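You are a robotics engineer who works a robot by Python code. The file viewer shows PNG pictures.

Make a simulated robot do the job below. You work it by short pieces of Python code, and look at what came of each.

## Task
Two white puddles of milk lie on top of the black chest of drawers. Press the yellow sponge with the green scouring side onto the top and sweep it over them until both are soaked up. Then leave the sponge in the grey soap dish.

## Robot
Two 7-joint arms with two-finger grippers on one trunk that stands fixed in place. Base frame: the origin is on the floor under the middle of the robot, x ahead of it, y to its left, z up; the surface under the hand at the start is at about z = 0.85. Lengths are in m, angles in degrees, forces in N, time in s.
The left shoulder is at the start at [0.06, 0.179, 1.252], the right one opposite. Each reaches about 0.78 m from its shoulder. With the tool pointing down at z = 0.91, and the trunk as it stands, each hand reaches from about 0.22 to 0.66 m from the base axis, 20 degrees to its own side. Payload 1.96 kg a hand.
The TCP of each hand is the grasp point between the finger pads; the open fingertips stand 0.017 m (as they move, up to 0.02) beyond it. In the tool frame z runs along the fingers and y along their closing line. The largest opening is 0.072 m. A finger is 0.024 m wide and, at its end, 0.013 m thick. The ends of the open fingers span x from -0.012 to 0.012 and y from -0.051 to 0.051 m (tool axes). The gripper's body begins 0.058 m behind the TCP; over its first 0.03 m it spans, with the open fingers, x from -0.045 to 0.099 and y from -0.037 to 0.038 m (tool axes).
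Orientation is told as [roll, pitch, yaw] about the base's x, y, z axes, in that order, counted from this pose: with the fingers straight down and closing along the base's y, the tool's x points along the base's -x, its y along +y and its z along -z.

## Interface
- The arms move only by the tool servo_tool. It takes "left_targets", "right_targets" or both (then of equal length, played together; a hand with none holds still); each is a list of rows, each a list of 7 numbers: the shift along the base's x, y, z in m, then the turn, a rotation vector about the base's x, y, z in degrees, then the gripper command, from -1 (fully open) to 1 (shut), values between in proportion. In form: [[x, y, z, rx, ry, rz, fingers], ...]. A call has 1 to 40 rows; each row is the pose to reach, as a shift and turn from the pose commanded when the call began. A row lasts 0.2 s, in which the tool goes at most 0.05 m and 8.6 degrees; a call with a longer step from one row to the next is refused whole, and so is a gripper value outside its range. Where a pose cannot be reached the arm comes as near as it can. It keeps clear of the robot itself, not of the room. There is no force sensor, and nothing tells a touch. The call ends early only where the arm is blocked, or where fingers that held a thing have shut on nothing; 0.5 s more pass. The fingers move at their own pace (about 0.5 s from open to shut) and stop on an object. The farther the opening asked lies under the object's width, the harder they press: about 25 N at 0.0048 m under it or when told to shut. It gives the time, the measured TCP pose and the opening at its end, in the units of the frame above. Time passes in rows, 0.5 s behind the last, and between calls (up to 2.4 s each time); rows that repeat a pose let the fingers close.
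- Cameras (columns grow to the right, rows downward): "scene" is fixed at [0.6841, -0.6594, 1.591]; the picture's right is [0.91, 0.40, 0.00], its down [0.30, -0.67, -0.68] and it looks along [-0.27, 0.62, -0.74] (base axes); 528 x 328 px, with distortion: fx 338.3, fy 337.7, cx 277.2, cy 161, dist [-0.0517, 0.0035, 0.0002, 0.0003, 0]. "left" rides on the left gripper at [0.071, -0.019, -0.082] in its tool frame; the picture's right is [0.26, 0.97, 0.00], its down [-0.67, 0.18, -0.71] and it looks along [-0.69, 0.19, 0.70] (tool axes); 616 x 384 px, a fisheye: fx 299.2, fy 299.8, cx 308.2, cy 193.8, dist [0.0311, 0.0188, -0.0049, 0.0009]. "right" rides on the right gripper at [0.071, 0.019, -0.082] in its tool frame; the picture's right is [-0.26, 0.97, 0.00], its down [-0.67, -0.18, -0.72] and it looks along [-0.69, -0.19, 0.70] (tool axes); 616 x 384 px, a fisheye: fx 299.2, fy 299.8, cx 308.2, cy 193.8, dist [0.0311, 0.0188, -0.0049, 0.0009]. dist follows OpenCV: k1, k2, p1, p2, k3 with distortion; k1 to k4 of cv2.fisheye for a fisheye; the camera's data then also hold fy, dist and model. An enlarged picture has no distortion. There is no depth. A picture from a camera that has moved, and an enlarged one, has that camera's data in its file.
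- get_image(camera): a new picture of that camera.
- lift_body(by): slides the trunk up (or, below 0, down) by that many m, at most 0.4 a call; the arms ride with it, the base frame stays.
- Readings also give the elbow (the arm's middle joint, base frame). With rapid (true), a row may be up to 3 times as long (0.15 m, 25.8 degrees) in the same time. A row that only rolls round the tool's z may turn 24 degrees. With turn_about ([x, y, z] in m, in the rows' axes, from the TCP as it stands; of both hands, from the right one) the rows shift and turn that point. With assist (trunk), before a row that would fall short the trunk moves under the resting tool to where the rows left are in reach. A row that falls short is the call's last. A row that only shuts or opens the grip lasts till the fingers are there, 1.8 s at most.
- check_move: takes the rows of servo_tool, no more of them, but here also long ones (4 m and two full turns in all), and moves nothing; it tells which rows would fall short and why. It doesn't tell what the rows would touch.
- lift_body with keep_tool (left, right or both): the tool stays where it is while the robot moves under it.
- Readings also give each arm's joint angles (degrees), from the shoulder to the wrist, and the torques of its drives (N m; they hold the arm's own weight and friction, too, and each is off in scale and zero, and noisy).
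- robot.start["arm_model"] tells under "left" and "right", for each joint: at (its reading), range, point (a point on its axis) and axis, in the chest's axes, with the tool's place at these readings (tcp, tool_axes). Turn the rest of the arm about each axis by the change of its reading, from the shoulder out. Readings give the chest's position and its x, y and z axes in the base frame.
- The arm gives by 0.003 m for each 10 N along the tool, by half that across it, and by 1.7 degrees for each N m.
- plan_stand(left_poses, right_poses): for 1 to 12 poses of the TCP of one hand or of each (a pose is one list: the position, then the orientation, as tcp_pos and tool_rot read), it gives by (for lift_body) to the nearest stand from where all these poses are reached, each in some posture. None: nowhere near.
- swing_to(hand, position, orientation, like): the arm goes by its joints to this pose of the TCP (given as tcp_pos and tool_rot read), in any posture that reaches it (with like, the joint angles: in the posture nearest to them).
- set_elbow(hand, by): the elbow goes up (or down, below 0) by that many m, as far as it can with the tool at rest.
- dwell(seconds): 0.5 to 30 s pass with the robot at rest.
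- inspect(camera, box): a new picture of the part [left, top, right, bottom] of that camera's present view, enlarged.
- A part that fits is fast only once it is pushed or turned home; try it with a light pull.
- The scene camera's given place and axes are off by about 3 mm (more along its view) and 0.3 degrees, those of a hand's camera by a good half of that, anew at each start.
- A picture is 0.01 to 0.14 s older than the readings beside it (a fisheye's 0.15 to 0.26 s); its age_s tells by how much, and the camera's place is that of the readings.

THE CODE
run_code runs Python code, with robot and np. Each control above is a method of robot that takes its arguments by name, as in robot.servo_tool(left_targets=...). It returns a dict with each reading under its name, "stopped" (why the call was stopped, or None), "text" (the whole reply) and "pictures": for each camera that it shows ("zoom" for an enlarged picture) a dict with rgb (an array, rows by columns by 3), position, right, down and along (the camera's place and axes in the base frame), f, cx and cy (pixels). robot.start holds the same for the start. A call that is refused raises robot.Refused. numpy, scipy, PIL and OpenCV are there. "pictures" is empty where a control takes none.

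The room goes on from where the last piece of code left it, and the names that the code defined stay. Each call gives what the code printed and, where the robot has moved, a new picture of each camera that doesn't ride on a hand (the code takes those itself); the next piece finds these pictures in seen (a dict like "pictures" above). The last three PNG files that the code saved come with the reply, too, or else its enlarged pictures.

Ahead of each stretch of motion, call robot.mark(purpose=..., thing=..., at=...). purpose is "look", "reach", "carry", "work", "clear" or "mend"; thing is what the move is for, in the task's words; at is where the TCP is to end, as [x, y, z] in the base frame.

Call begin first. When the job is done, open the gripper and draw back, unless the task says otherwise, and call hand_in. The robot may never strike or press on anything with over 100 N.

Request:
begin()

```text
The code runs in /workdir/runs/start0.
clock: 0.0
left_tcp_pos: [0.4546, 0.1151, 1.1558]
left_tool_rot: [0.1, -0.1, 0.0]
left_width: 0.0724
left_joint angles: [-7.8, 18.9, 1.6, 106.1, -0.6, 54.9, 9.7]
left_joint torques: [0.25, -11.14, -0.22, -5.6, -0.03, -0.1, -0.13]
left_elbow: [0.1817, 0.1594, 1.4953]
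right_tcp_pos: [0.4897, -0.2383, 1.0824]
right_tool_rot: [0.0, 0.1, -0.1]
right_width: 0.0721
right_joint angles: [1.9, 33.4, -7.5, 99.5, 5.6, 47.4, -11.9]
right_joint torques: [0.22, -12.01, -0.73, -5.29, 0.02, 0.0, 0.0]
right_elbow: [0.2385, -0.1887, 1.4568]
trunk travel left (down, up): [-0.797, 0.193]
chest position: [0.0035, 0.0004, 1.2517]
chest axes: [[1.0, 0.0, -0.0021], [0.0, 1.0, 0.0003], [0.0021, -0.0003, 1.0]]
at 0 s; pictures: scene
```

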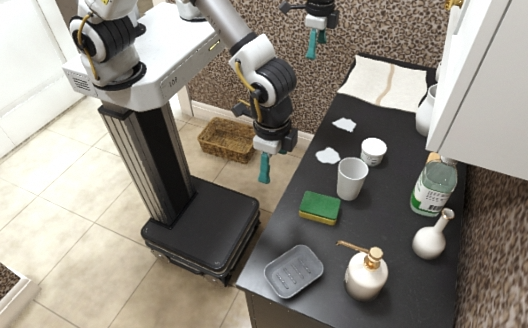

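```python
from PIL import Image
print(robot.start.keys())
print(robot.start['arm_model'])
def sv(p,name):
    Image.fromarray(p['rgb']).save(name)
r=robot.inspect(camera='scene',box=[240,90,480,310]); z=r['pictures']['zoom']; print(r['text']); print({k:v for k,v in z.items() if k!='rgb'}, z['rgb'].shape); sv(z,'z0.png')
for c in ['left','right']:
    r=robot.get_image(camera=c); p=r['pictures'][c]; print({k:v for k,v in p.items() if k!='rgb'}); sv(p,c+'.png')
```

```text
dict_keys(['stopped', 'text', 'clock', 'left_tcp_pos', 'left_tool_rot', 'left_width', 'left_joint angles', 'left_joint torques', 'left_elbow', 'right_tcp_pos', 'right_tool_rot', 'right_width', 'right_joint angles', 'right_joint torques', 'right_elbow', 'trunk travel left (down, up)', 'chest position', 'chest axes', 'pictures', 'arm_model'])
{'left': {'at': [-7.78, 18.9, 1.61, 106.12, -0.64, 54.92, 9.68], 'range': [[-129.0, 129.0], [-18.0, 155.0], [-147.0, 147.0], [2.0, 147.0], [-164.0, 164.0], [-115.0, 55.0], [-172.0, 172.0]], 'point': [[0.0576, 0.1789, -0.0995], [0.0574, 0.1789, 0.0005], [0.0832, 0.1754, 0.0771], [0.1758, 0.1618, 0.2449], [0.2763, 0.145, 0.2159], [0.4485, 0.1157, 0.0942], [0.4487, 0.1157, 0.0242]], 'axis': [[-0.0021, 0.0003, 1.0], [0.1354, 0.9908, 0.0], [-0.319, 0.0436, -0.9468], [0.1617, 0.9868, -0.0091], [-0.8086, 0.1378, 0.572], [0.1681, 0.9858, 0.0002], [-0.0033, 0.0004, 1.0]], 'slides': [False, False, False, False, False, False, False], 'tcp': [0.4491, 0.1156, -0.0938], 'tool_axes': [[-1.0, -0.0001, -0.0033], [-0.0001, 1.0, -0.0004], [0.0033, -0.0004, -1.0]]}, 'right': {'at': [1.87, 33.37, -7.52, 99.51, 5.59, 47.41, -11.95], 'range': [[-129.0, 129.0], [-18.0, 155.0], [-147.0, 147.0], [2.0, 147.0], [-164.0, 164.0], [-115.0, 55.0], [-172.0, 172.0]], 'point': [[0.0576, -0.1782, -0.0994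], [0.0574, -0.1782, 0.0006], [0.1018, -0.1796, 0.0683], [0.2338, -0.1884, 0.2075], [0.3296, -0.2052, 0.1654], [0.4834, -0.2378, 0.0218], [0.4836, -0.2379, -0.0482]], 'axis': [[0.0021, -0.0003, -1.0], [0.0326, 0.9995, -0.0002], [0.548, -0.0177, 0.8363], [0.1418, 0.9873, -0.072], [0.7225, -0.1529, -0.6743], [0.207, 0.9783, -0.0001], [0.0032, -0.0008, -1.0]], 'slides': [False, False, False, False, False, False, False], 'tcp': [0.484, -0.238, -0.1662], 'tool_axes': [[-1.0, 0.0, -0.0032], [0.0, 1.0, -0.0008], [0.0032, -0.0008, -1.0]]}}
1.45 times; it has an f, cx and cy of its own
{'position': array([ 0.6841, -0.6594,  1.591 ]), 'right': array([0.9147, 0.4042, 0.    ]), 'down': array([ 0.2975, -0.6731, -0.6771]), 'along': array([-0.2737,  0.6193, -0.7359]), 'f': 491.0, 'cx': 139.7, 'cy': 105.3, 'age_s': 0.026} (328, 528, 3)
{'position': array([0.3836, 0.0969, 1.2374]), 'right': array([-0.2625,  0.965 ,  0.0015]), 'down': array([0.6741, 0.1823, 0.7158]), 'along': array([ 0.6904,  0.189 , -0.6984]), 'f': 299.2, 'cx': 308.2, 'cy': 193.8, 'fy': 299.8, 'dist': array([ 0.0311,  0.0188, -0.0049,  0.0009]), 'model': 'fisheye', 'age_s': 0.161}
{'position': array([ 0.4183, -0.2201,  1.1653]), 'right': array([ 2.619e-01,  9.651e-01, -2.000e-04]), 'down': array([ 0.6748, -0.183 ,  0.715 ]), 'along': array([ 0.69  , -0.1874, -0.6991]), 'f': 299.2, 'cx': 308.2, 'cy': 193.8, 'fy': 299.8, 'dist': array([ 0.0311,  0.0188, -0.0049,  0.0009]), 'model': 'fisheye', 'age_s': 0.235}
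at 0 s; pictures: z0.png, left.png, right.png
```

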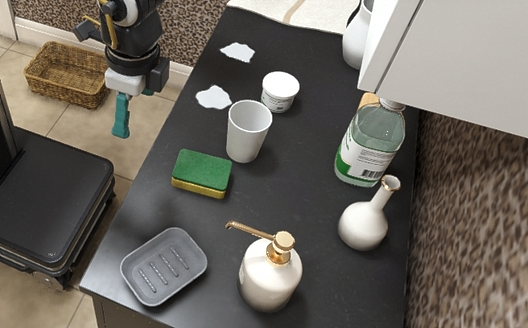

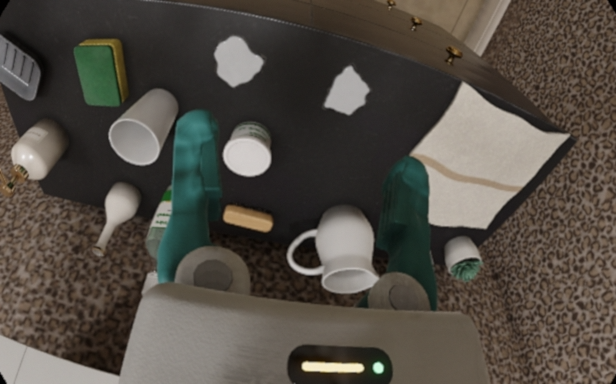

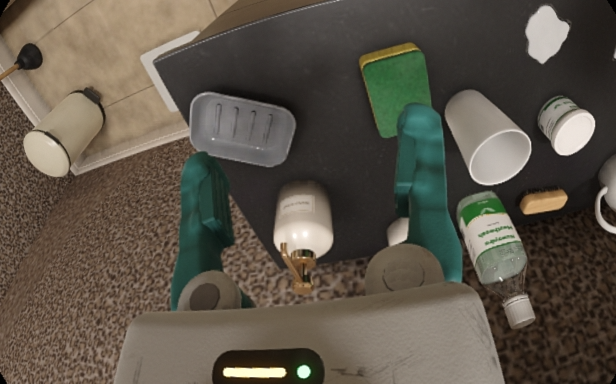

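```python
import cv2
P={c:robot.get_image(camera=c)['pictures'][c] for c in ['scene','left','right']}
print({k:v for k,v in P['scene'].items() if k!='rgb'})
def ray(p,u,v):
    fx=p['f']; fy=p.get('fy',fx)
    K=np.array([[fx,0,p['cx']],[0,fy,p['cy']],[0,0,1.]])
    pt=np.array([[[u,v]]],float)
    if p.get('model')=='fisheye':
        n=cv2.fisheye.undistortPoints(pt,K,np.array(p['dist'],float))[0,0]
    elif p.get('dist') is not None:
        n=cv2.undistortPoints(pt,K,np.array(p['dist'],float))[0,0]
    else: n=np.array([(u-p['cx'])/fx,(v-p['cy'])/fy])
    d=np.array(p['right'])*n[0]+np.array(p['down'])*n[1]+np.array(p['along'])
    return np.array(p['position']),d/np.linalg.norm(d)
def onz(p,u,v,z):
    o,d=ray(p,u,v); return o+d*(z-o[2])/d[2]
def proj(p,X):
    X=np.atleast_2d(np.array(X,float))-np.array(p['position'])
    c=np.stack([X@p['right'],X@p['down'],X@p['along']],1)
    fx=p['f']; fy=p.get('fy',fx)
    K=np.array([[fx,0,p['cx']],[0,fy,p['cy']],[0,0,1.]])
    if p.get('model')=='fisheye':
        return cv2.fisheye.projectPoints(c[:,None,:],np.zeros(3),np.zeros(3),K,np.array(p['dist'],float))[0][:,0]
    d=np.array(p['dist'],float) if p.get('dist') is not None else np.zeros(5)
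    return cv2.projectPoints(c,np.zeros(3),np.zeros(3),K,d)[0][:,0]
def tri(obs):
    A=np.zeros((3,3));b=np.zeros(3);R=[]
    for p,u,v in obs:
        o,d=ray(p,u,v);M=np.eye(3)-np.outer(d,d);A+=M;b+=M@o;R.append((o,M))
    X=np.linalg.solve(A,b)
    return X,[round(float(np.linalg.norm(M@(X-o))),4) for o,M in R]
def zoom(c,box,name):
    z=robot.inspect(camera=c,box=box)['pictures']['zoom']; sv(z,name); return z
zs=zoom('scene',[280,180,360,230],'zs.png')
zl=zoom('left',[40,25,170,115],'zl.png')
zr=zoom('right',[315,35,480,145],'zr.png')
```

```text
{'position': array([ 0.6841, -0.6594,  1.591 ]), 'right': array([0.9147, 0.4042, 0.    ]), 'down': array([ 0.2975, -0.6731, -0.6771]), 'along': array([-0.2737,  0.6193, -0.7359]), 'f': 338.3, 'cx': 277.2, 'cy': 161.0, 'fy': 337.7, 'dist': array([-0.0517,  0.0035,  0.0002,  0.0003,  0.    ]), 'model': 'radial', 'age_s': 0.026}
at 0 s; pictures: zs.png, zl.png, zr.png
```

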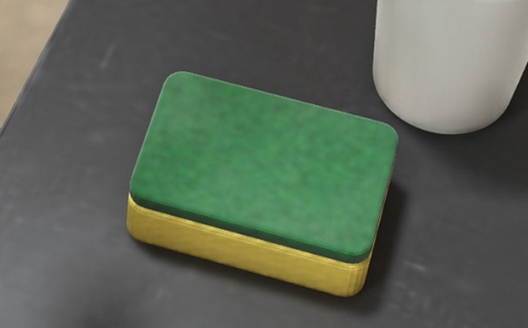

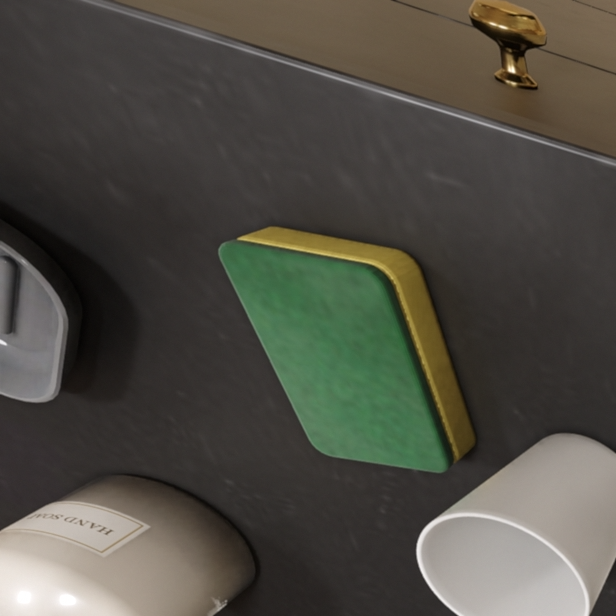

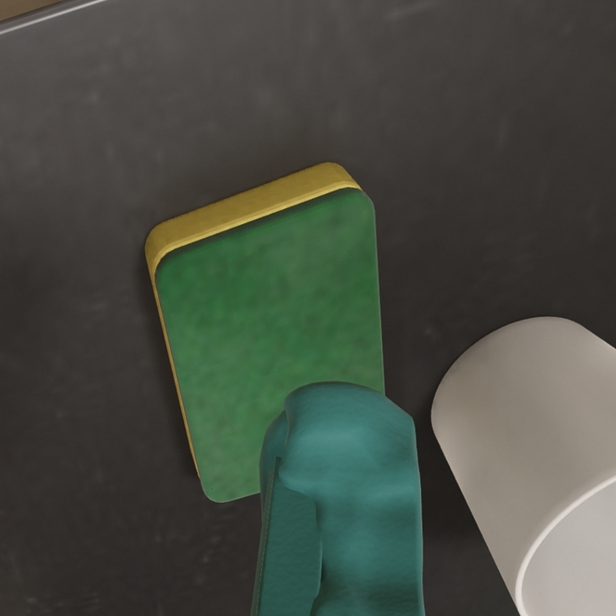

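```python
np.set_printoptions(precision=4,suppress=True)
print(tri([(zs,170,68),(zl,385,267),(zr,372,181)]))
print(tri([(zs,402,127),(zl,456,476)]))
print(tri([(zs,366,262),(zl,316,453),(zr,206,507)]))
print(tri([(zs,127,195),(zl,214,238),(zr,153,259)]))
zs2=zoom('scene',[300,105,400,175],'zs.png')
zl2=zoom('left',[190,15,390,185],'zl.png')
zr2=zoom('right',[430,0,616,190],'zr.png')
```

```text
(array([ 0.5334, -0.1295,  0.8792]), [0.0027, 0.0028, 0.0036])
(array([ 0.6279, -0.1189,  0.883 ]), [0.0019, 0.0019])
(array([ 0.6336, -0.1868,  0.8818]), [0.0022, 0.003, 0.0032])
(array([ 0.5394, -0.1943,  0.8801]), [0.002, 0.0031, 0.0035])
at 0 s; pictures: zs.png, zl.png, zr.png
```

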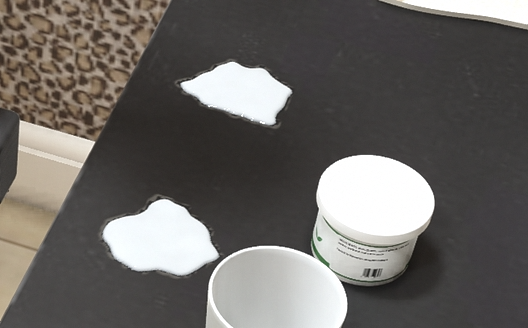

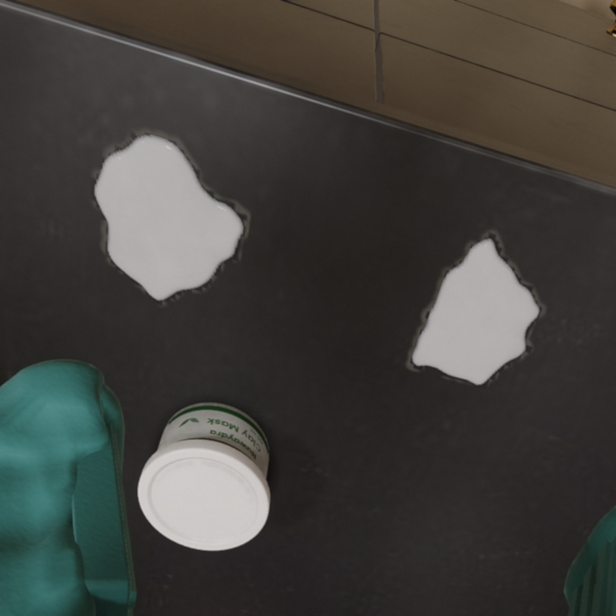

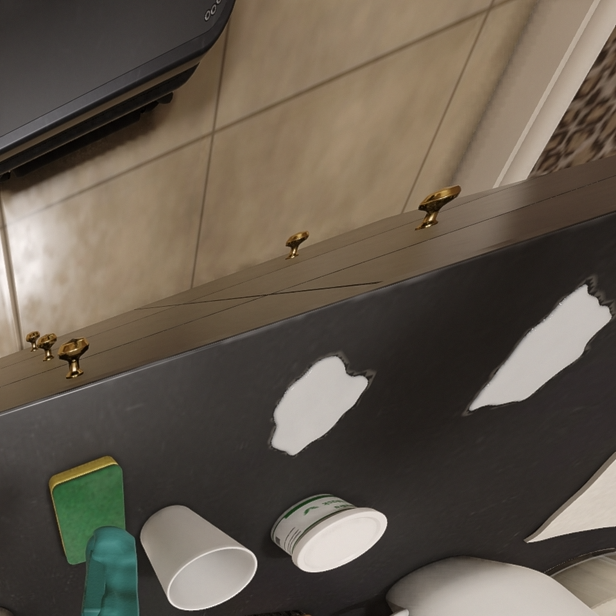

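```python
print(tri([(zs2,275,124),(zl2,415,362),(zr2,470,409)]))
print(tri([(zs2,181,85),(zl2,489,239),(zr2,586,285)]))
print(tri([(zs2,218,256),(zl2,160,299),(zr2,293,454)]))
from PIL import ImageDraw
def topdown(p,z,x0=0.38,x1=0.90,y0=-0.52,y1=0.42,s=1300,name=None):
    # picture: right = -y (robot's view), up = +x
    W=int((y1-y0)*s);H=int((x1-x0)*s)
    yy=y1-(np.arange(W)+.5)/s; xx=x1-(np.arange(H)+.5)/s
    Y,X=np.meshgrid(yy,xx)
    uv=proj(p,np.stack([X.ravel(),Y.ravel(),np.full(X.size,z)],1)).reshape(H,W,2).astype(np.float32)
    im=cv2.remap(p['rgb'],uv[...,0],uv[...,1],cv2.INTER_CUBIC)
    I=Image.fromarray(im);d=ImageDraw.Draw(I,'RGBA')
    for x in np.arange(np.ceil(x0/.05)*.05,x1,.05):
        d.line([(0,(x1-x)*s),(W,(x1-x)*s)],fill=(255,0,0,70)); d.text((2,(x1-x)*s),'%.2f'%x,fill=(255,255,0))
    for y in np.arange(np.ceil(y0/.05)*.05,y1,.05):
        d.line([((y1-y)*s,0),((y1-y)*s,H)],fill=(255,0,0,70)); d.text(((y1-y)*s,2),'%.2f'%y,fill=(255,255,0))
    if name: I.save(name)
    return I
for c in P: topdown(P[c],0.85,name='td_'+c+'.png')
```

```text
(array([0.5813, 0.1772, 0.8525]), [0.0026, 0.0021, 0.0036])
(array([0.51  , 0.1911, 0.8534]), [0.002, 0.0027, 0.0025])
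(array([0.5818, 0.042 , 0.8515]), [0.0028, 0.0028, 0.0038])
at 0 s; pictures: td_scene.png, td_left.png, td_right.png
```

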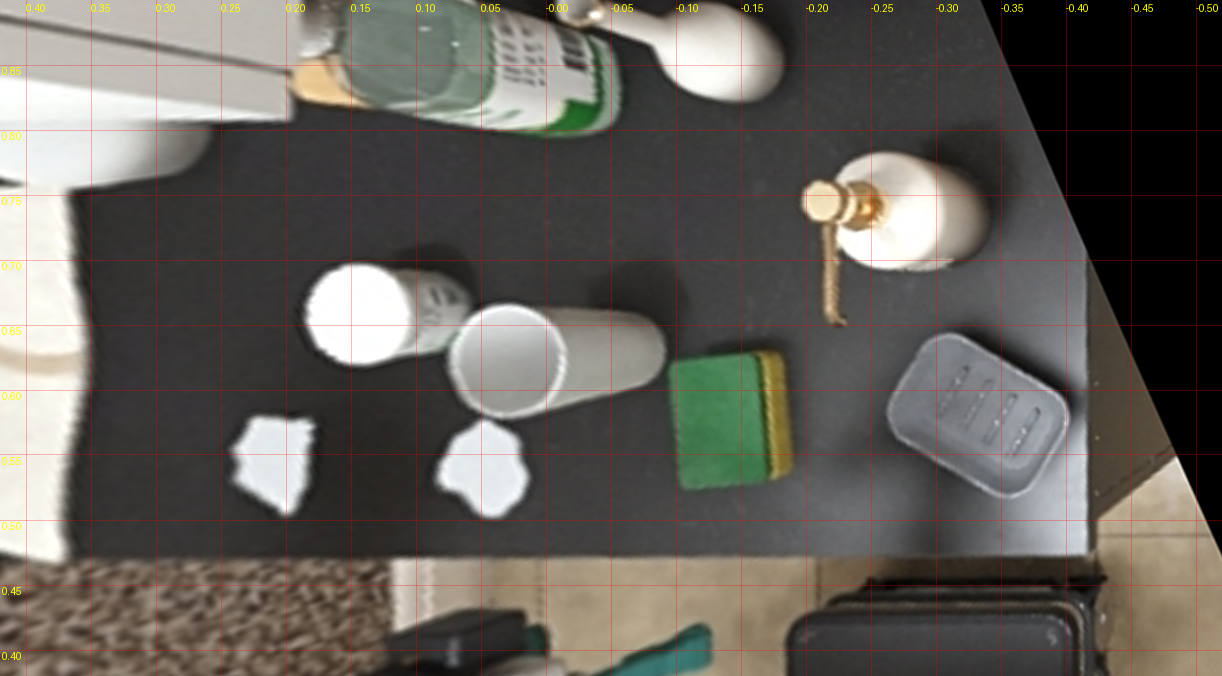

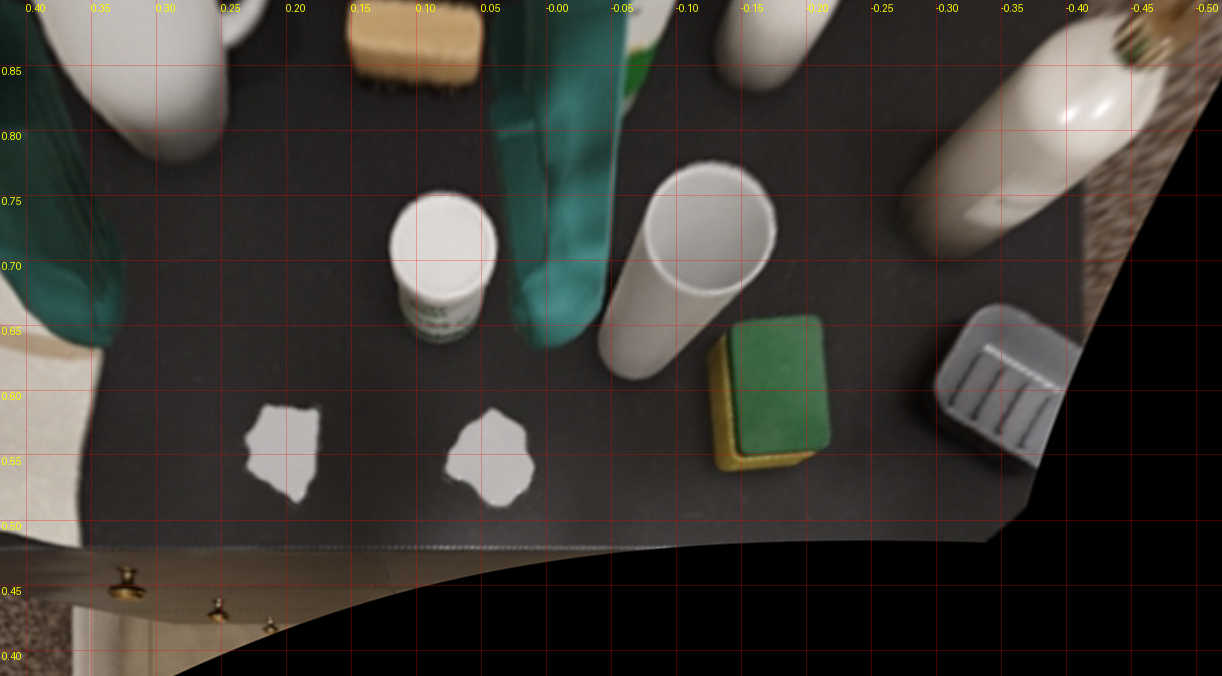

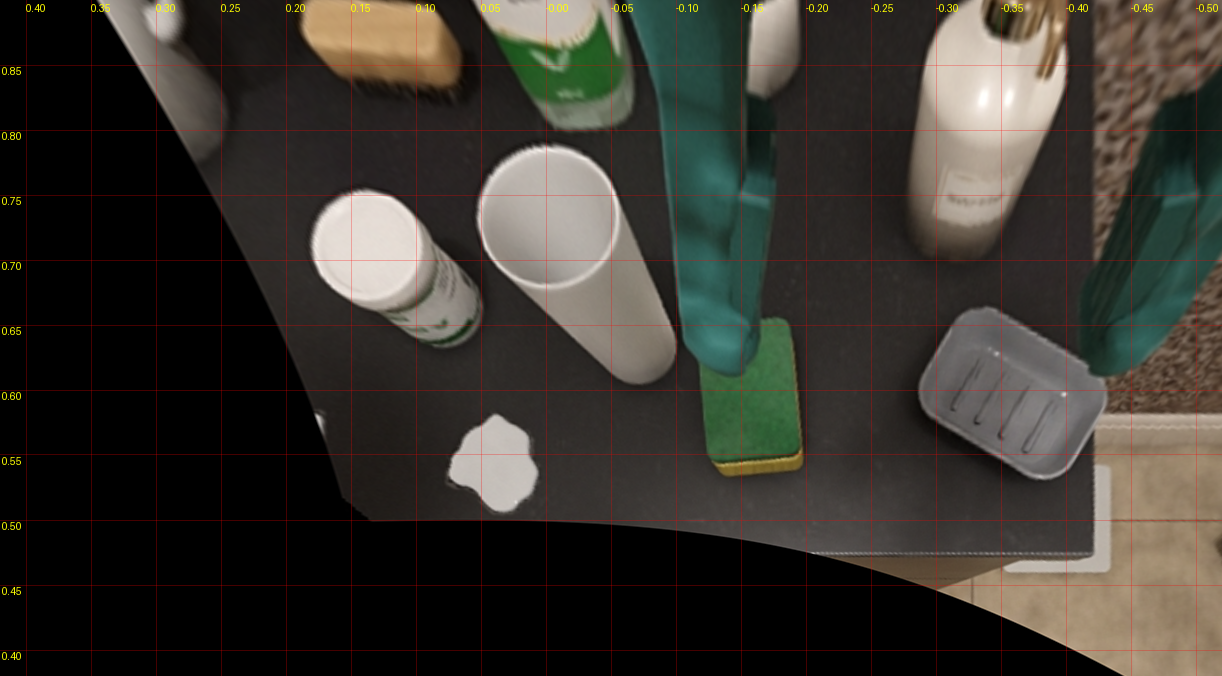

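```python
zs3=zoom('scene',[250,238,340,302],'zs.png')
zr3=zoom('right',[178,75,308,185],'zr.png')
zg=zoom('scene',[200,50,340,195],'zg.png')
```

```text
at 0 s; pictures: zs.png, zr.png, zg.png
```

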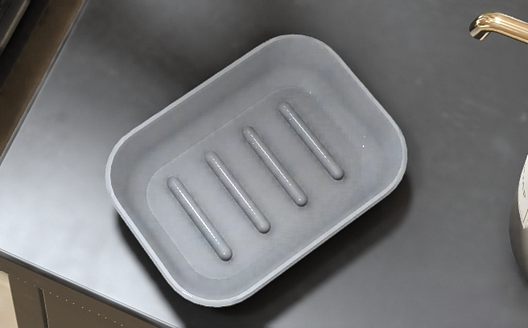

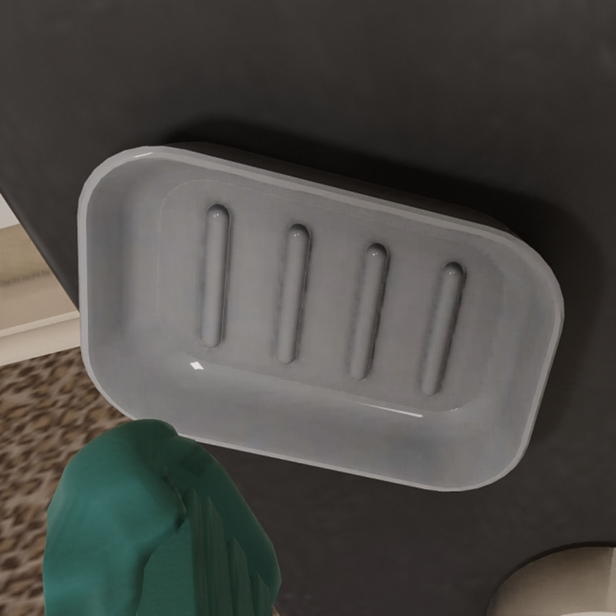

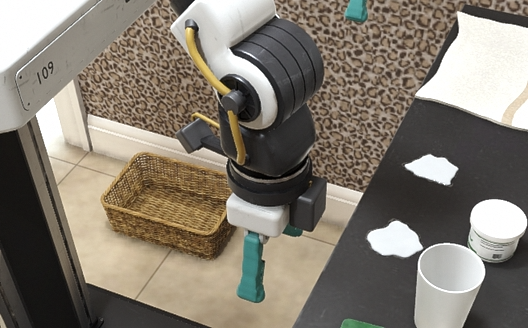

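```python
from scipy.optimize import least_squares
def rr_sd(pts,cx,cy,yaw,L,W,r):
    c,s=np.cos(np.radians(yaw)),np.sin(np.radians(yaw))
    d=pts[:,:2]-[cx,cy]; q=np.abs(np.stack([d@[c,s],d@[-s,c]],1))-[L/2-r,W/2-r]
    return np.linalg.norm(np.maximum(q,0),axis=1)+np.minimum(q.max(1),0)-r
def fit_rr(p,pts,z,x0):
    X=np.array([onz(p,u,v,z) for u,v in pts]); s=least_squares(lambda a:rr_sd(X,*a),x0,x_scale=[.01,.01,5,.01,.01,.01]); return s.x,np.abs(s.fun).max()
ds=[(107,170),(112,152),(125,136),(200,85),(272,39),(295,34),(320,41),(335,53),(370,93),(400,132),(407,152),(403,175),(388,194),(320,245),(245,298),(215,306),(190,300),(175,287),(140,240),(112,198)]
dr=[(78,215),(85,183),(110,157),(150,146),(180,149),(350,190),(505,231),(540,255),(561,290),(563,320),(545,385),(523,455),(500,479),(460,491),(420,488),(300,463),(200,442),(110,402),(88,372),(81,340),(79,280)]
for z in [.87,.875,.88,.885]:
    print(z,fit_rr(zs3,ds,z,[.585,-.345,58,.12,.09,.02]),fit_rr(zr3,dr,z,[.585,-.345,58,.12,.09,.02]))
for a,b in [((173,182),(218,212)),((226,254),(211,340)),((285,106),(454,269)),((338,174),(431,388))]:
    print(tri([(zs3,*a),(zr3,*b)]))
# sponge top outlines
ss=[(168,78),(180,71),(200,75),(290,98),(385,123),(397,133),(397,145),(384,195),(371,245),(362,255),(348,256),(240,225),(142,198),(132,190),(132,180),(148,130)]
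sl=[(219,250),(228,241),(245,242),(310,254),(365,264),(383,274),(393,292),(420,375),(448,455),(448,467),(438,472),(385,464),(332,456),(318,450),(309,438),(265,348),(224,264)]
sr=[(156,275),(161,259),(178,250),(260,220),(345,189),(362,191),(374,206),(379,300),(384,385),(250,494),(222,502),(208,498),(201,484),(178,375)]
for z in [.876,.88,.884]:
    for p,pts in [(zs,ss),(zl,sl),(zr,sr)]:
        print(z,fit_rr(p,pts,z,[.584,-.157,5,.095,.065,.008]))
print('cup rim',tri([(zs2,277,297),(zr2,212,577),(P['left'],134,141)]))
print('jar lid',tri([(zs2,376,193),(zr2,340,541),(zl2,204,498)]))
print('spout tip',tri([(zs3,476,34),(P['right'],284,245)]))
print('pump top',tri([(P['scene'],376,253),(P['right'],303,290)]))
```

```text
0.87 (array([ 0.5845, -0.3419, 59.3282,  0.124 ,  0.0895,  0.0243]), np.float64(0.00038185706427458846)) (array([ 0.587 , -0.3499, 59.2419,  0.1259,  0.0912,  0.0257]), np.float64(0.00024438284062037324))
0.875 (array([ 0.5851, -0.3441, 59.3282,  0.1231,  0.0888,  0.0241]), np.float64(0.00037920808976154435)) (array([ 0.5841, -0.3477, 59.2419,  0.1237,  0.0897,  0.0253]), np.float64(0.00024024028541095796))
0.88 (array([ 0.5858, -0.3463, 59.3282,  0.1223,  0.0882,  0.0239]), np.float64(0.0003765602345304729)) (array([ 0.5812, -0.3455, 59.2419,  0.1216,  0.0881,  0.0248]), np.float64(0.0002361070824650549))
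0.885 (array([ 0.5865, -0.3485, 59.3282,  0.1214,  0.0876,  0.0237]), np.float64(0.0003739135096118701)) (array([ 0.5784, -0.3433, 59.2419,  0.1195,  0.0866,  0.0244]), np.float64(0.00023196894925248124))
(array([ 0.551 , -0.3624,  0.8609]), [0.0015, 0.0015])
(array([ 0.5854, -0.3829,  0.8615]), [0.0013, 0.0013])
(array([ 0.5832, -0.3087,  0.8606]), [0.002, 0.002])
(array([ 0.6174, -0.3292,  0.8609]), [0.0012, 0.0012])
0.876 (array([ 0.5813, -0.1522,  5.2146,  0.0951,  0.0656,  0.0072]), np.float64(0.00035238732352375814))
0.876 (array([ 0.5885, -0.1598,  4.2673,  0.0971,  0.0666,  0.0079]), np.float64(0.0012192681671435706))
0.876 (array([ 0.5852, -0.1606,  5.0343,  0.0983,  0.0659,  0.0078]), np.float64(0.0005144562902183961))
0.88 (array([ 0.5818, -0.1551,  5.2146,  0.0946,  0.0653,  0.0071]), np.float64(0.0003504156907532122))
0.88 (array([ 0.5862, -0.1569,  4.2672,  0.096 ,  0.0659,  0.0078]), np.float64(0.0012057698129470107))
0.88 (array([ 0.5829, -0.1614,  5.0343,  0.097 ,  0.065 ,  0.0077]), np.float64(0.0005073446291666023))
0.884 (array([ 0.5824, -0.1579,  5.2146,  0.094 ,  0.0649,  0.0071]), np.float64(0.00034844448891823646))
0.884 (array([ 0.584 , -0.1541,  4.2672,  0.0949,  0.0652,  0.0077]), np.float64(0.0011922833687643295))
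0.884 (array([ 0.5806, -0.1623,  5.0343,  0.0956,  0.0641,  0.0076]), np.float64(0.0005002329668067958))
cup rim (array([ 0.6317, -0.067 ,  0.9494]), [0.0017, 0.0024, 0.0011])
jar lid (array([0.6616, 0.0821, 0.9032]), [0.0031, 0.0039, 0.0013])
spout tip (array([ 0.6593, -0.3111,  0.9889]), [0.0004, 0.0004])
pump top (array([ 0.7322, -0.3103,  1.0068]), [0.0016, 0.0016])
at 0 s; pictures: none, as the robot has not moved
```

```python
from scipy.spatial.transform import Rotation as Rot
for tilt in [0,10,15,20,25,30]:
    for yend in [0.22,0.25]:
        poses=[[.578,-.158,.884,0,-tilt,5],[.55,-.158,.96,0,-tilt,5],[.546,0,.88,0,-tilt,10],[.546,.1,.88,0,-tilt,20],[.546,yend,.88,0,-tilt,35],[.585,-.346,.895,0,-tilt,59]]
        r=robot.plan_stand(right_poses=poses)
        print(tilt,yend,r['text'])
```

```text
0 0.22 by: None
0 0.25 by: None
10 0.22 by: None
10 0.25 by: None
15 0.22 by: None
15 0.25 by: None
20 0.22 by: None
20 0.25 by: None
25 0.22 by: None
25 0.25 by: None
30 0.22 by: None
30 0.25 by: None
at 0 s; pictures: scene
```

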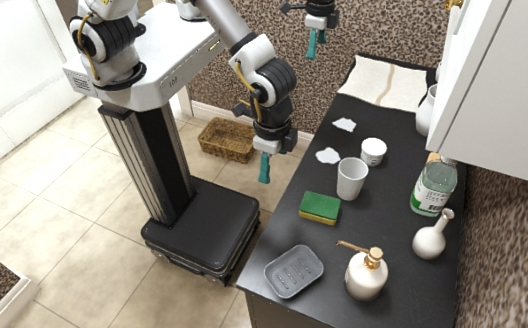

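```python
AM=robot.start['arm_model']
CH=np.array(robot.start['chest position']); CA=np.array(robot.start['chest axes']).T
def fk(hand,q,dz=0):
    m=AM[hand]; R=np.eye(3); t=np.zeros(3); pts=[]
    for i in range(7):
        a=np.array(m['axis'][i]);a/=np.linalg.norm(a);p=np.array(m['point'][i])
        pts.append(R@p+t)
        Ri=Rot.from_rotvec(a*np.radians(q[i]-m['at'][i])).as_matrix()
        t=R@(p-Ri@p)+t; R=R@Ri
    o=CH+[0,0,dz]
    return CA@(R@np.array(m['tcp'])+t)+o, CA@R@np.array(m['tool_axes']).T, np.array(pts)@CA.T+o
R0=np.diag([-1.,1,-1])
def RM(rpy): return Rot.from_euler('xyz',rpy,degrees=True).as_matrix()@R0
def ik(hand,pose,dz=0,q0=None):
    m=AM[hand]; lo,hi=np.array(m['range']).T
    q0=np.clip(np.array(m['at']) if q0 is None else q0,lo+.01,hi-.01)
    Rt=RM(pose[3:])
    def f(q):
        p,R,_=fk(hand,q,dz)
        return np.r_[(p-pose[:3])*1000,Rot.from_matrix(R@Rt.T).as_rotvec()*200,(q-q0)*0.005]
    s=least_squares(f,q0,bounds=(lo,hi)); return s.x,np.linalg.norm(s.fun[:3]),np.degrees(np.linalg.norm(s.fun[3:6])/200)
m=AM['right'];pp=np.array(m['point']);print(np.linalg.norm(pp[3]-pp[1]),np.linalg.norm(pp[5]-pp[3]),np.linalg.norm(np.array(m['tcp'])-pp[5]))
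for tilt in [0,20,30,35]:
    for pose in [[.578,-.158,.884,0,-tilt,5],[.546,0.04,.88,0,-tilt,20],[.546,.1,.88,0,-tilt,25],[.546,.21,.88,0,-tilt,38],[.585,-.346,.895,0,-tilt,59]]:
        q,e,er=ik('right',np.array(pose),-0.15)
        print(pose,robot.plan_stand(right_poses=[pose])['text'],'| L',robot.plan_stand(left_poses=[pose[:5]+[0]])['text'],q.round(0),round(e,1),round(er,1))
```

```text
0.27208199131879346 0.31500001587301546 0.1880010638267773
[0.578, -0.158, 0.884, 0, 0, 5] by: -0.2 | L by: None [-5. 56. -5. 70.  5. 55. -6.] 0.0 0.0
[0.546, 0.04, 0.88, 0, 0, 20] by: -0.2 | L by: -0.2 [-24.  58.   0.  66.  -0.  55.   4.] 1.6 1.0
[0.546, 0.1, 0.88, 0, 0, 25] by: None | L by: -0.2 [-30.  62.   0.  59.  -0.  55.   5.] 6.6 3.8
[0.546, 0.21, 0.88, 0, 0, 38] by: None | L by: -0.2 [-39.  71.   0.  44.  -0.  55.   1.] 21.4 10.6
[0.585, -0.346, 0.895, 0, 0, 59] by: -0.1 | L by: None [ 18.  58.   0.  63.  -0.  55. -77.] 6.0 3.6
[0.578, -0.158, 0.884, 0, -20, 5] by: -0.1 | L by: None [-4. 45. -3. 92.  8. 23. -9.] 0.0 0.0
[0.546, 0.04, 0.88, 0, -20, 20] by: -0.2 | L by: -0.1 [-28.  48.  -5.  88.   4.  24.   2.] 0.0 0.0
[0.546, 0.1, 0.88, 0, -20, 25] by: 0.0 | L by: 0.0 [-33.  53.  -4.  78.   2.  29.   4.] 0.0 0.0
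[0.546, 0.21, 0.88, 0, -20, 38] by: None | L by: 0.0 [-39.  68.  -1.  50.   1.  42.   0.] 0.0 0.0
[0.585, -0.346, 0.895, 0, -20, 59] by: -0.2 | L by: None [ 37.  62.  23.  62.  -0.  55. -85.] 1.6 1.0
[0.578, -0.158, 0.884, 0, -30, 5] by: 0.0 | L by: -0.2 [ -0.  43.   1. 101.   8.   7. -12.] 0.0 0.0
[0.546, 0.04, 0.88, 0, -30, 20] by: -0.1 | L by: 0.0 [-30.  46.  -7.  96.   9.   9.  -1.] 0.0 0.0
[0.546, 0.1, 0.88, 0, -30, 25] by: 0.0 | L by: 0.0 [-36.  50.  -7.  88.   7.  13.   2.] 0.0 0.0
[0.546, 0.21, 0.88, 0, -30, 38] by: None | L by: 0.0 [-40.  62.  -2.  65.   2.  24.  -0.] 0.0 0.0
[0.585, -0.346, 0.895, 0, -30, 59] by: -0.2 | L by: None [ 45.  66.  33.  62.   0.  55. -89.] 1.0 0.6
[0.578, -0.158, 0.884, 0, -35, 5] by: 0.0 | L by: -0.2 [  2.  42.   4. 104.   6.  -1. -11.] 0.0 0.0
[0.546, 0.04, 0.88, 0, -35, 20] by: -0.1 | L by: 0.0 [-30.  45.  -6. 100.  12.   1.  -5.] 0.0 0.0
[0.546, 0.1, 0.88, 0, -35, 25] by: 0.0 | L by: 0.0 [-37.  49.  -8.  92.  11.   5.  -2.] 0.0 0.0
[0.546, 0.21, 0.88, 0, -35, 38] by: None | L by: 0.0 [-40.  60.  -2.  70.   4.  15.  -2.] 0.0 0.0
[0.585, -0.346, 0.895, 0, -35, 59] by: -0.2 | L by: None [ 49.  69.  38.  62.   0.  55. -92.] 1.0 0.6
at 0 s; pictures: scene
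```

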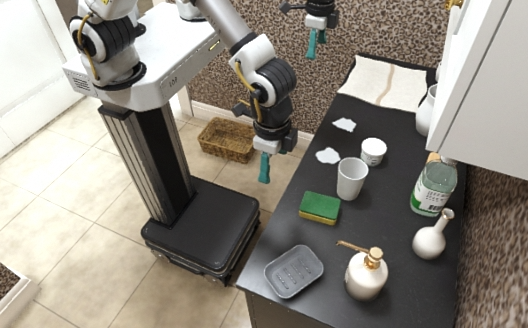

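```python
S=robot.start
def rel(p0,rpy0,pose,g):
    rv=Rot.from_matrix(RM(pose[3:])@RM(rpy0).T).as_rotvec(degrees=True)
    return [float(v) for v in np.r_[np.array(pose[:3])-p0,rv,g]]
p0=np.array(S['right_tcp_pos']);r0=S['right_tool_rot']
for tilt in [20,25,30]:
    poses=[[.578,-.158,.95,0,-tilt,5],[.578,-.158,.884,0,-tilt,5],[.52,-.1,.97,0,-tilt,10],[.546,0.02,.88,0,-tilt,20],[.546,.1,.88,0,-tilt,25],[.546,.16,.88,0,-tilt,30],[.546,.21,.88,0,-tilt,35],[.546,.24,.88,0,-tilt,35],[.5,0,.98,0,-tilt,35],[.585,-.346,.95,0,-tilt,59],[.585,-.346,.895,0,-tilt,59]]
    R=[rel(p0,r0,p,-1) for p in poses]
    L=[[-.08,.3,0.0,0,0,30,-1]]*len(R)
    try: print(tilt,robot.check_move(right_targets=R,left_targets=L)['text'])
    except robot.Refused as e: print(e)
```

```text
20 right hand would fall short: row 8 (row 8: the arm is stretched; short by 0.031 m and 0.0 degrees; another posture of the arm reaches the last pose; with assist the robot looks for a place from which the rows are in reach)
25 right hand would fall short: row 8 (row 8: the arm is stretched; short by 0.012 m and 0.0 degrees; another posture of the arm reaches the last pose; with assist the robot looks for a place from which the rows are in reach)
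30 every row is in reach
at 0 s; pictures: scene
```

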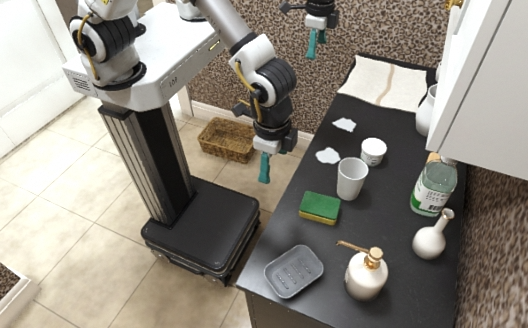

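```python
from scipy.interpolate import PchipInterpolator
cur=np.array([0.4897,-0.2383,1.0824,0.0,0.1,-0.1])   # commanded right pose
def path(start,wps,v=0.035,w=6.0,nmin=2):
    W=np.array([start]+list(wps),float)
    seg=np.maximum(np.linalg.norm(np.diff(W[:,:3],axis=0),axis=1)/v,np.linalg.norm(np.diff(W[:,3:],axis=0),axis=1)/w)
    s=np.r_[0,np.cumsum(seg)]; f=PchipInterpolator(s,W)
    n=max(nmin,int(np.ceil(s[-1]))+2)
    k=np.arange(n); sp=np.minimum(1,np.minimum(k+1,n-k)/3.); u=np.cumsum(sp)/sp.sum()
    return f(u*s[-1])
def rows(poses,g): return [rel(cur[:3],cur[3:],p,g) for p in poses]
def show(r):
    print('stopped',r['stopped'],'t',r['clock'],'\n pos',r['right_tcp_pos'],r['right_tool_rot'],'w',r['right_width'],'\n q',r['right_joint angles'],'\n tau',r['right_joint torques'],'chest',r['chest position'])
def go(poses,g,left=None):
    global cur,last
    kw=dict(right_targets=rows(poses,g))
    if left is not None: kw['left_targets']=left
    last=robot.servo_tool(**kw); cur=np.array(poses[-1],float); show(last); return last
pre=[.566,-.160,.922,0,-30,5]
ps=path(cur,[[.54,-.175,.985,0,-22,4],pre],v=.03,w=5)
n=len(ps); u=(1-np.cos(np.pi*np.arange(1,n+1)/n))/2
L=[[-.07*a,.25*a,0,0,0,0,-1] for a in u]
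c=robot.check_move(right_targets=rows(ps,-1),left_targets=L)['text']; print(n,c)
if 'every row' in c:
    robot.mark(purpose='reach',thing='yellow sponge',at=[.578,-.159,.883])
    go(ps,-1,L)
    pr=robot.get_image(camera='right')['pictures']['right']; sv(pr,'right.png')
    zr4=zoom('right',[150,20,480,300],'zr.png')
    zs4=zoom('scene',[260,150,380,235],'zs.png')
```

```text
9 every row is in reach
stopped None t 3.1 
 pos [0.5627, -0.1595, 0.924] [-0.1, -30.0, 5.0] w 0.0721 
 q [2.3, 59.3, 4.5, 97.0, 8.4, -6.3, -14.6] 
 tau [0.25, -13.3, 0.31, -4.52, 0.03, -0.53, -0.03] chest [0.0022, 0.0016, 1.2517]
at 3 s; pictures: scene, right.png, zr.png, zs.png
```

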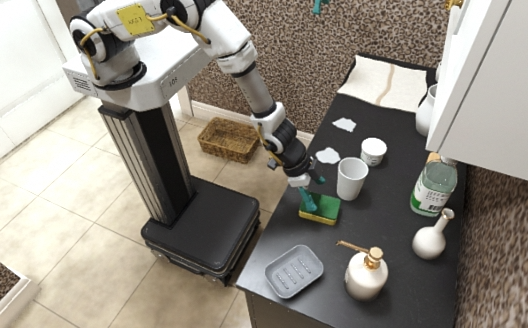

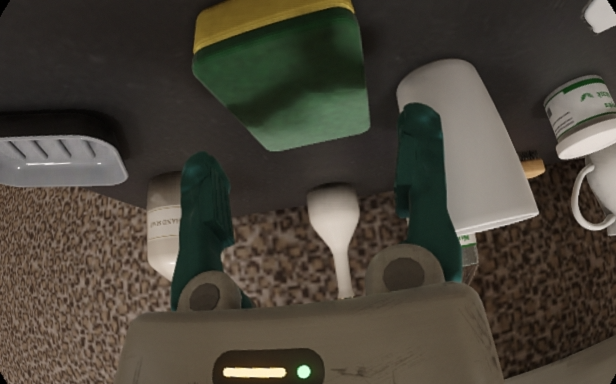

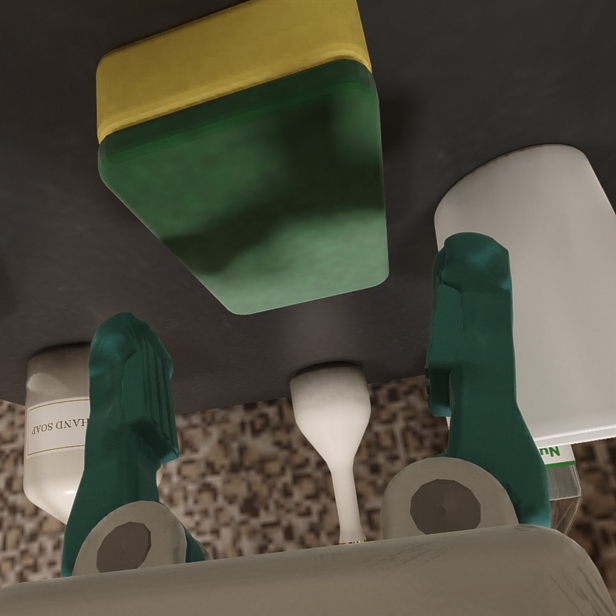

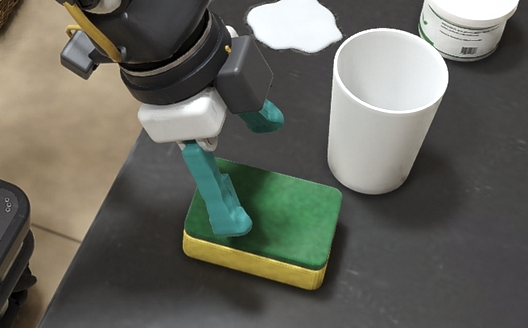

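```python
sr4=[(101,168),(108,157),(130,146),(240,108),(340,73),(362,73),(377,88),(383,170),(388,268),(384,282),(370,288),(310,302),(248,314),(234,313),(222,303),(165,243),(108,184)]
for z in [.878,.88,.882,.884]:
    print(z,fit_rr(zr4,sr4,z,[.584,-.157,5,.095,.065,.008]))
print({k:v for k,v in pr.items() if k!='rgb'})
tp=np.array(last['right_tcp_pos']);TR=RM(last['right_tool_rot'])
print('cam in tool',TR.T@(pr['position']-tp))
zr5=zoom('right',[170,80,460,270],'zr.png')
for zz,nm in [(zr5,'ov.png'),(zs4,'ov2.png')]:
    I=Image.fromarray(zz['rgb']).resize((zz['rgb'].shape[1]*2,zz['rgb'].shape[0]*2),Image.BICUBIC)
    if nm=='ov.png': I=I.point(lambda a:255*(a/255)**.6)
    d=ImageDraw.Draw(I)
    for sy in [-1,1]:
        c=np.array([[x,sy*.036,z] for x,z in [(-.012,-.017),(.012,-.017),(.012,.017),(-.012,.017),(-.012,-.017)]])
        uv=proj(zz,c@TR.T+tp)*2+.5; d.line([tuple(a) for a in uv],fill=(255,0,0))
    I.save(nm)
```

```text
0.878 (array([ 0.5865, -0.162 ,  4.94  ,  0.1024,  0.0673,  0.0089]), np.float64(0.0009999404763735547))
0.88 (array([ 0.5833, -0.1617,  4.94  ,  0.0999,  0.0657,  0.0087]), np.float64(0.0009753695173763087))
0.882 (array([ 0.5802, -0.1614,  4.94  ,  0.0974,  0.064 ,  0.0085]), np.float64(0.0009508124120200783))
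0.884 (array([ 0.5771, -0.1611,  4.94  ,  0.0948,  0.0624,  0.0083]), np.float64(0.0009262333540688717))
{'position': array([ 0.4589, -0.1504,  0.9594]), 'right': array([0.1435, 0.9811, 0.1297]), 'down': array([ 0.2434, -0.1619,  0.9563]), 'along': array([ 0.9593, -0.1057, -0.262 ]), 'f': 299.2, 'cx': 308.2, 'cy': 193.8, 'fy': 299.8, 'dist': array([ 0.0311,  0.0188, -0.0049,  0.0009]), 'model': 'fisheye', 'age_s': 0.223}
cam in tool [ 0.0712  0.018  -0.082 ]
at 3 s; pictures: zr.png, ov.png, ov2.png
```

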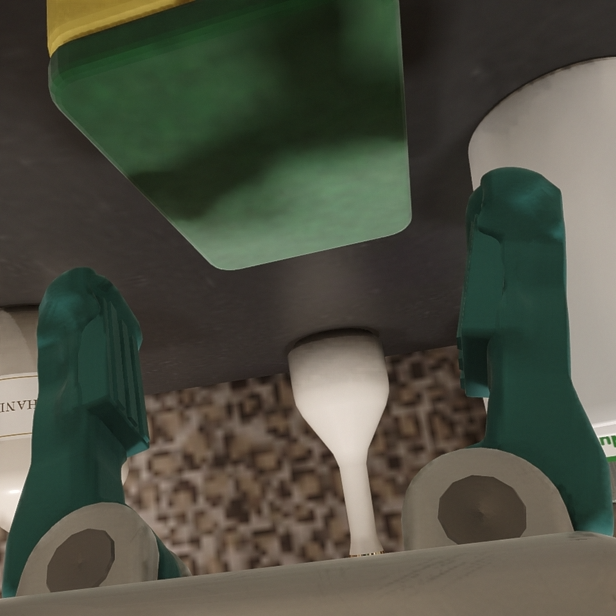

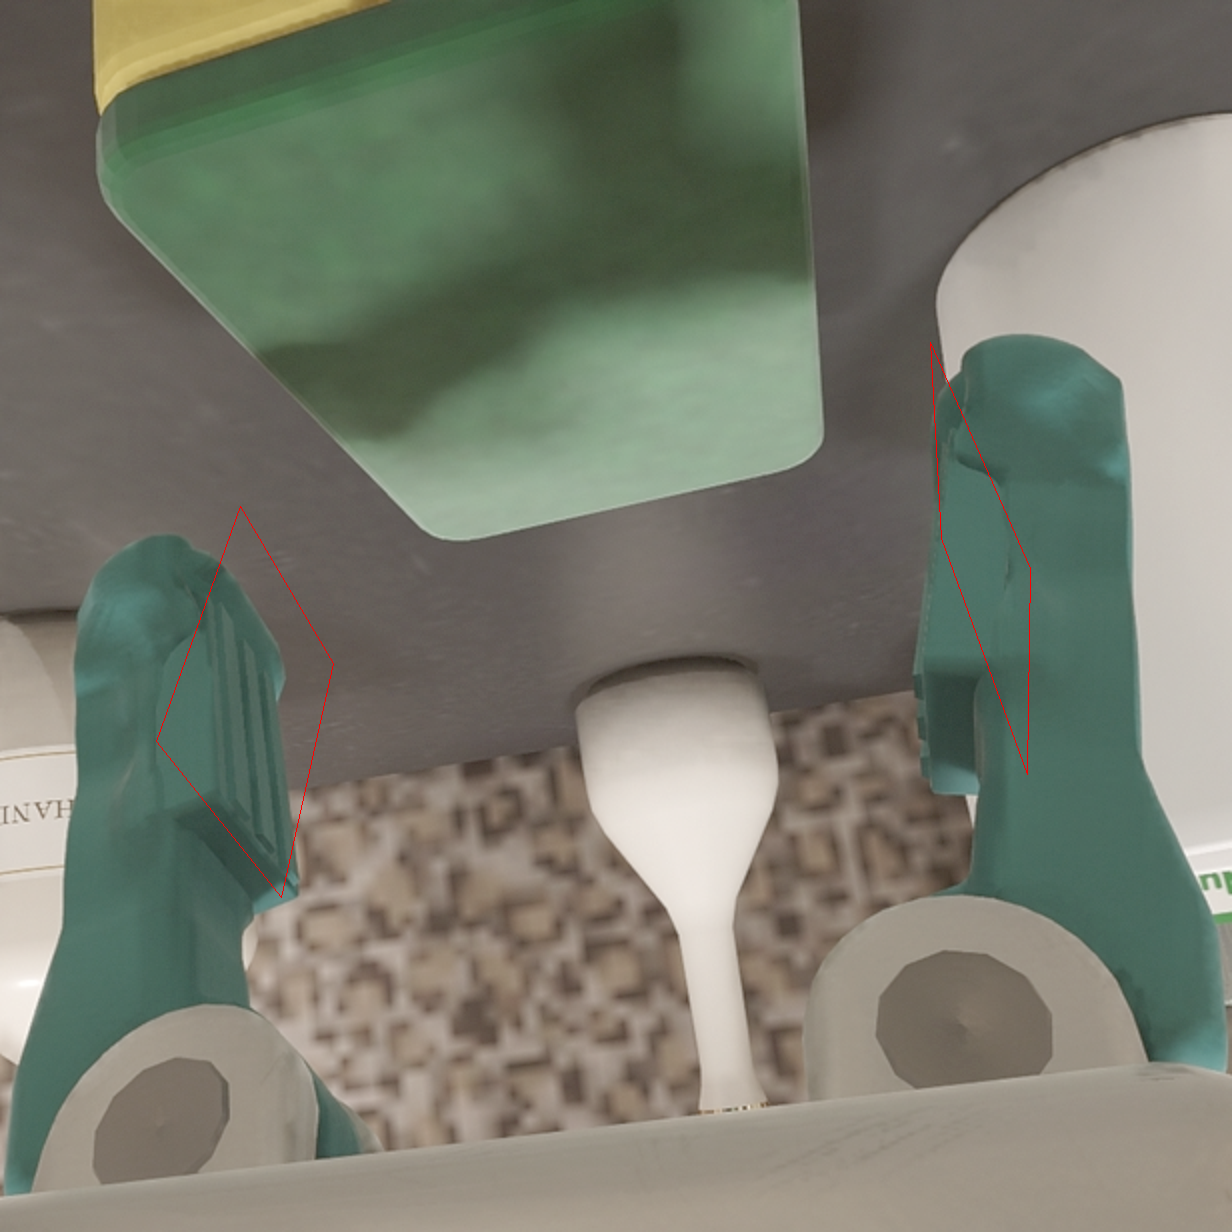

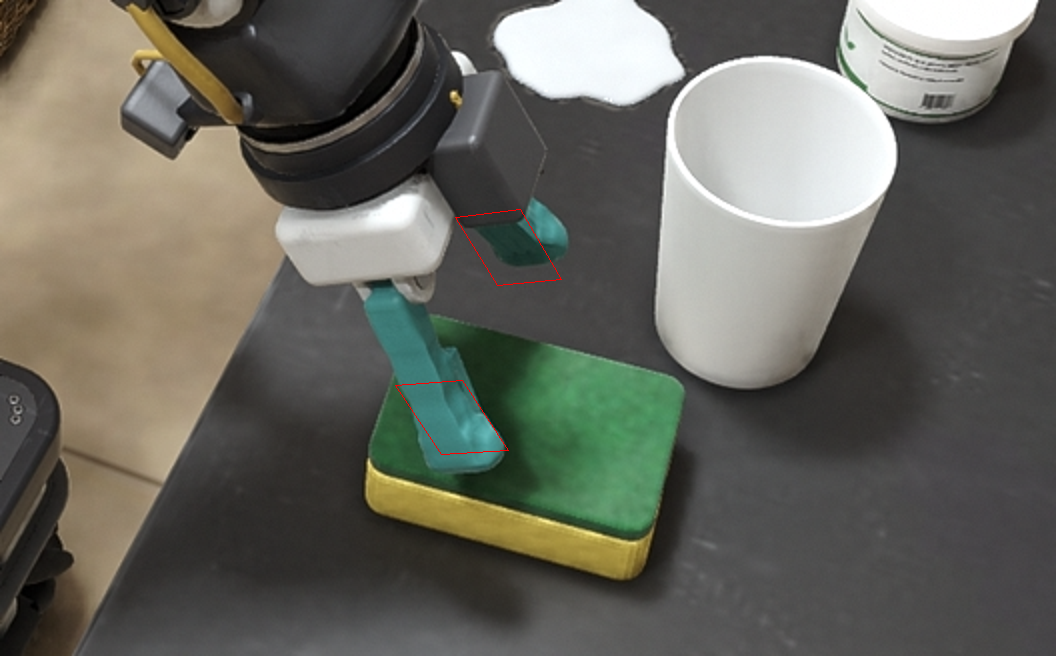

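```python
g=[.580,-.1608,.879,0,-30,5]
ps=path(cur,[[.573,-.1614,.902,0,-30,5],g],v=.02)
go(ps,-1)
zr5=zoom('right',[150,20,480,300],'zr.png')
zs4=zoom('scene',[270,160,370,230],'zs.png')
```

```text
stopped None t 4.5 
 pos [0.5782, -0.1597, 0.8796] [-0.1, -29.9, 4.9] w 0.0721 
 q [2.3, 68.8, 4.4, 87.5, 7.7, -6.2, -14.7] 
 tau [-0.03, -14.15, 0.18, -4.14, 0.1, -0.68, 0.04] chest [0.0024, 0.0015, 1.2517]
at 4 s; pictures: scene, zr.png, zs.png
```

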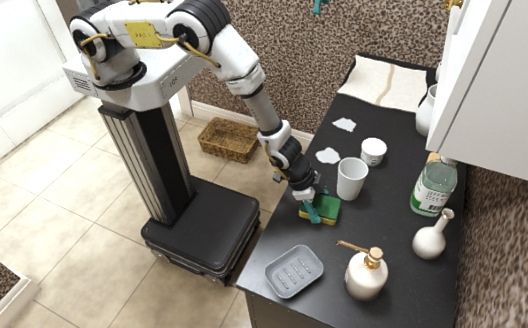

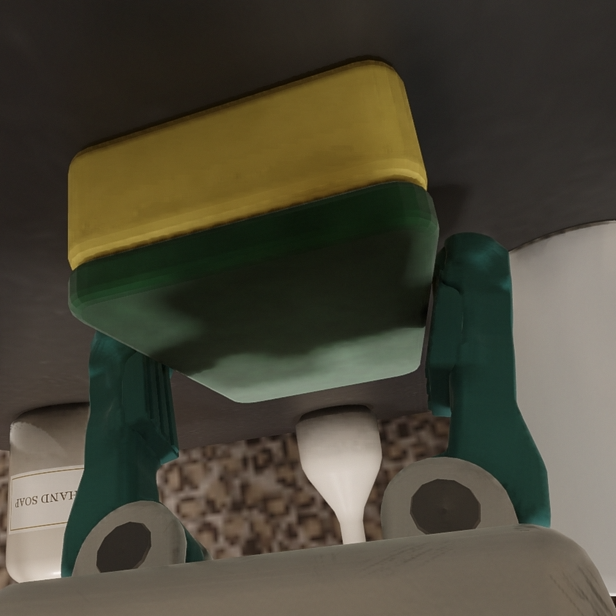

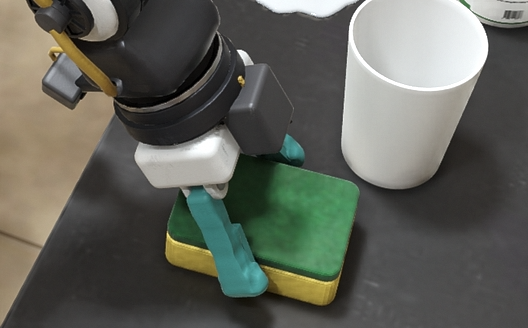

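```python
go([cur],1)
grasp=dict(last)
zr5=zoom('right',[150,20,480,300],'zr.png')
pl=robot.get_image(camera='left')['pictures']['left']; sv(pl,'left.png')
topdown(pl,.851,x0=.44,x1=.72,y0=-.12,y1=.32,s=2200,name='td.png')
```

```text
stopped None t 7.8 
 pos [0.5786, -0.1607, 0.8809] [-0.3, -30.2, 5.0] w 0.0169 
 q [2.0, 68.6, 4.1, 87.7, 8.0, -6.5, -14.6] 
 tau [-0.25, -12.57, 0.0, -2.98, 0.1, -0.08, 0.03] chest [0.002, 0.0017, 1.2517]
at 8 s; pictures: scene, zr.png, left.png, td.png
```

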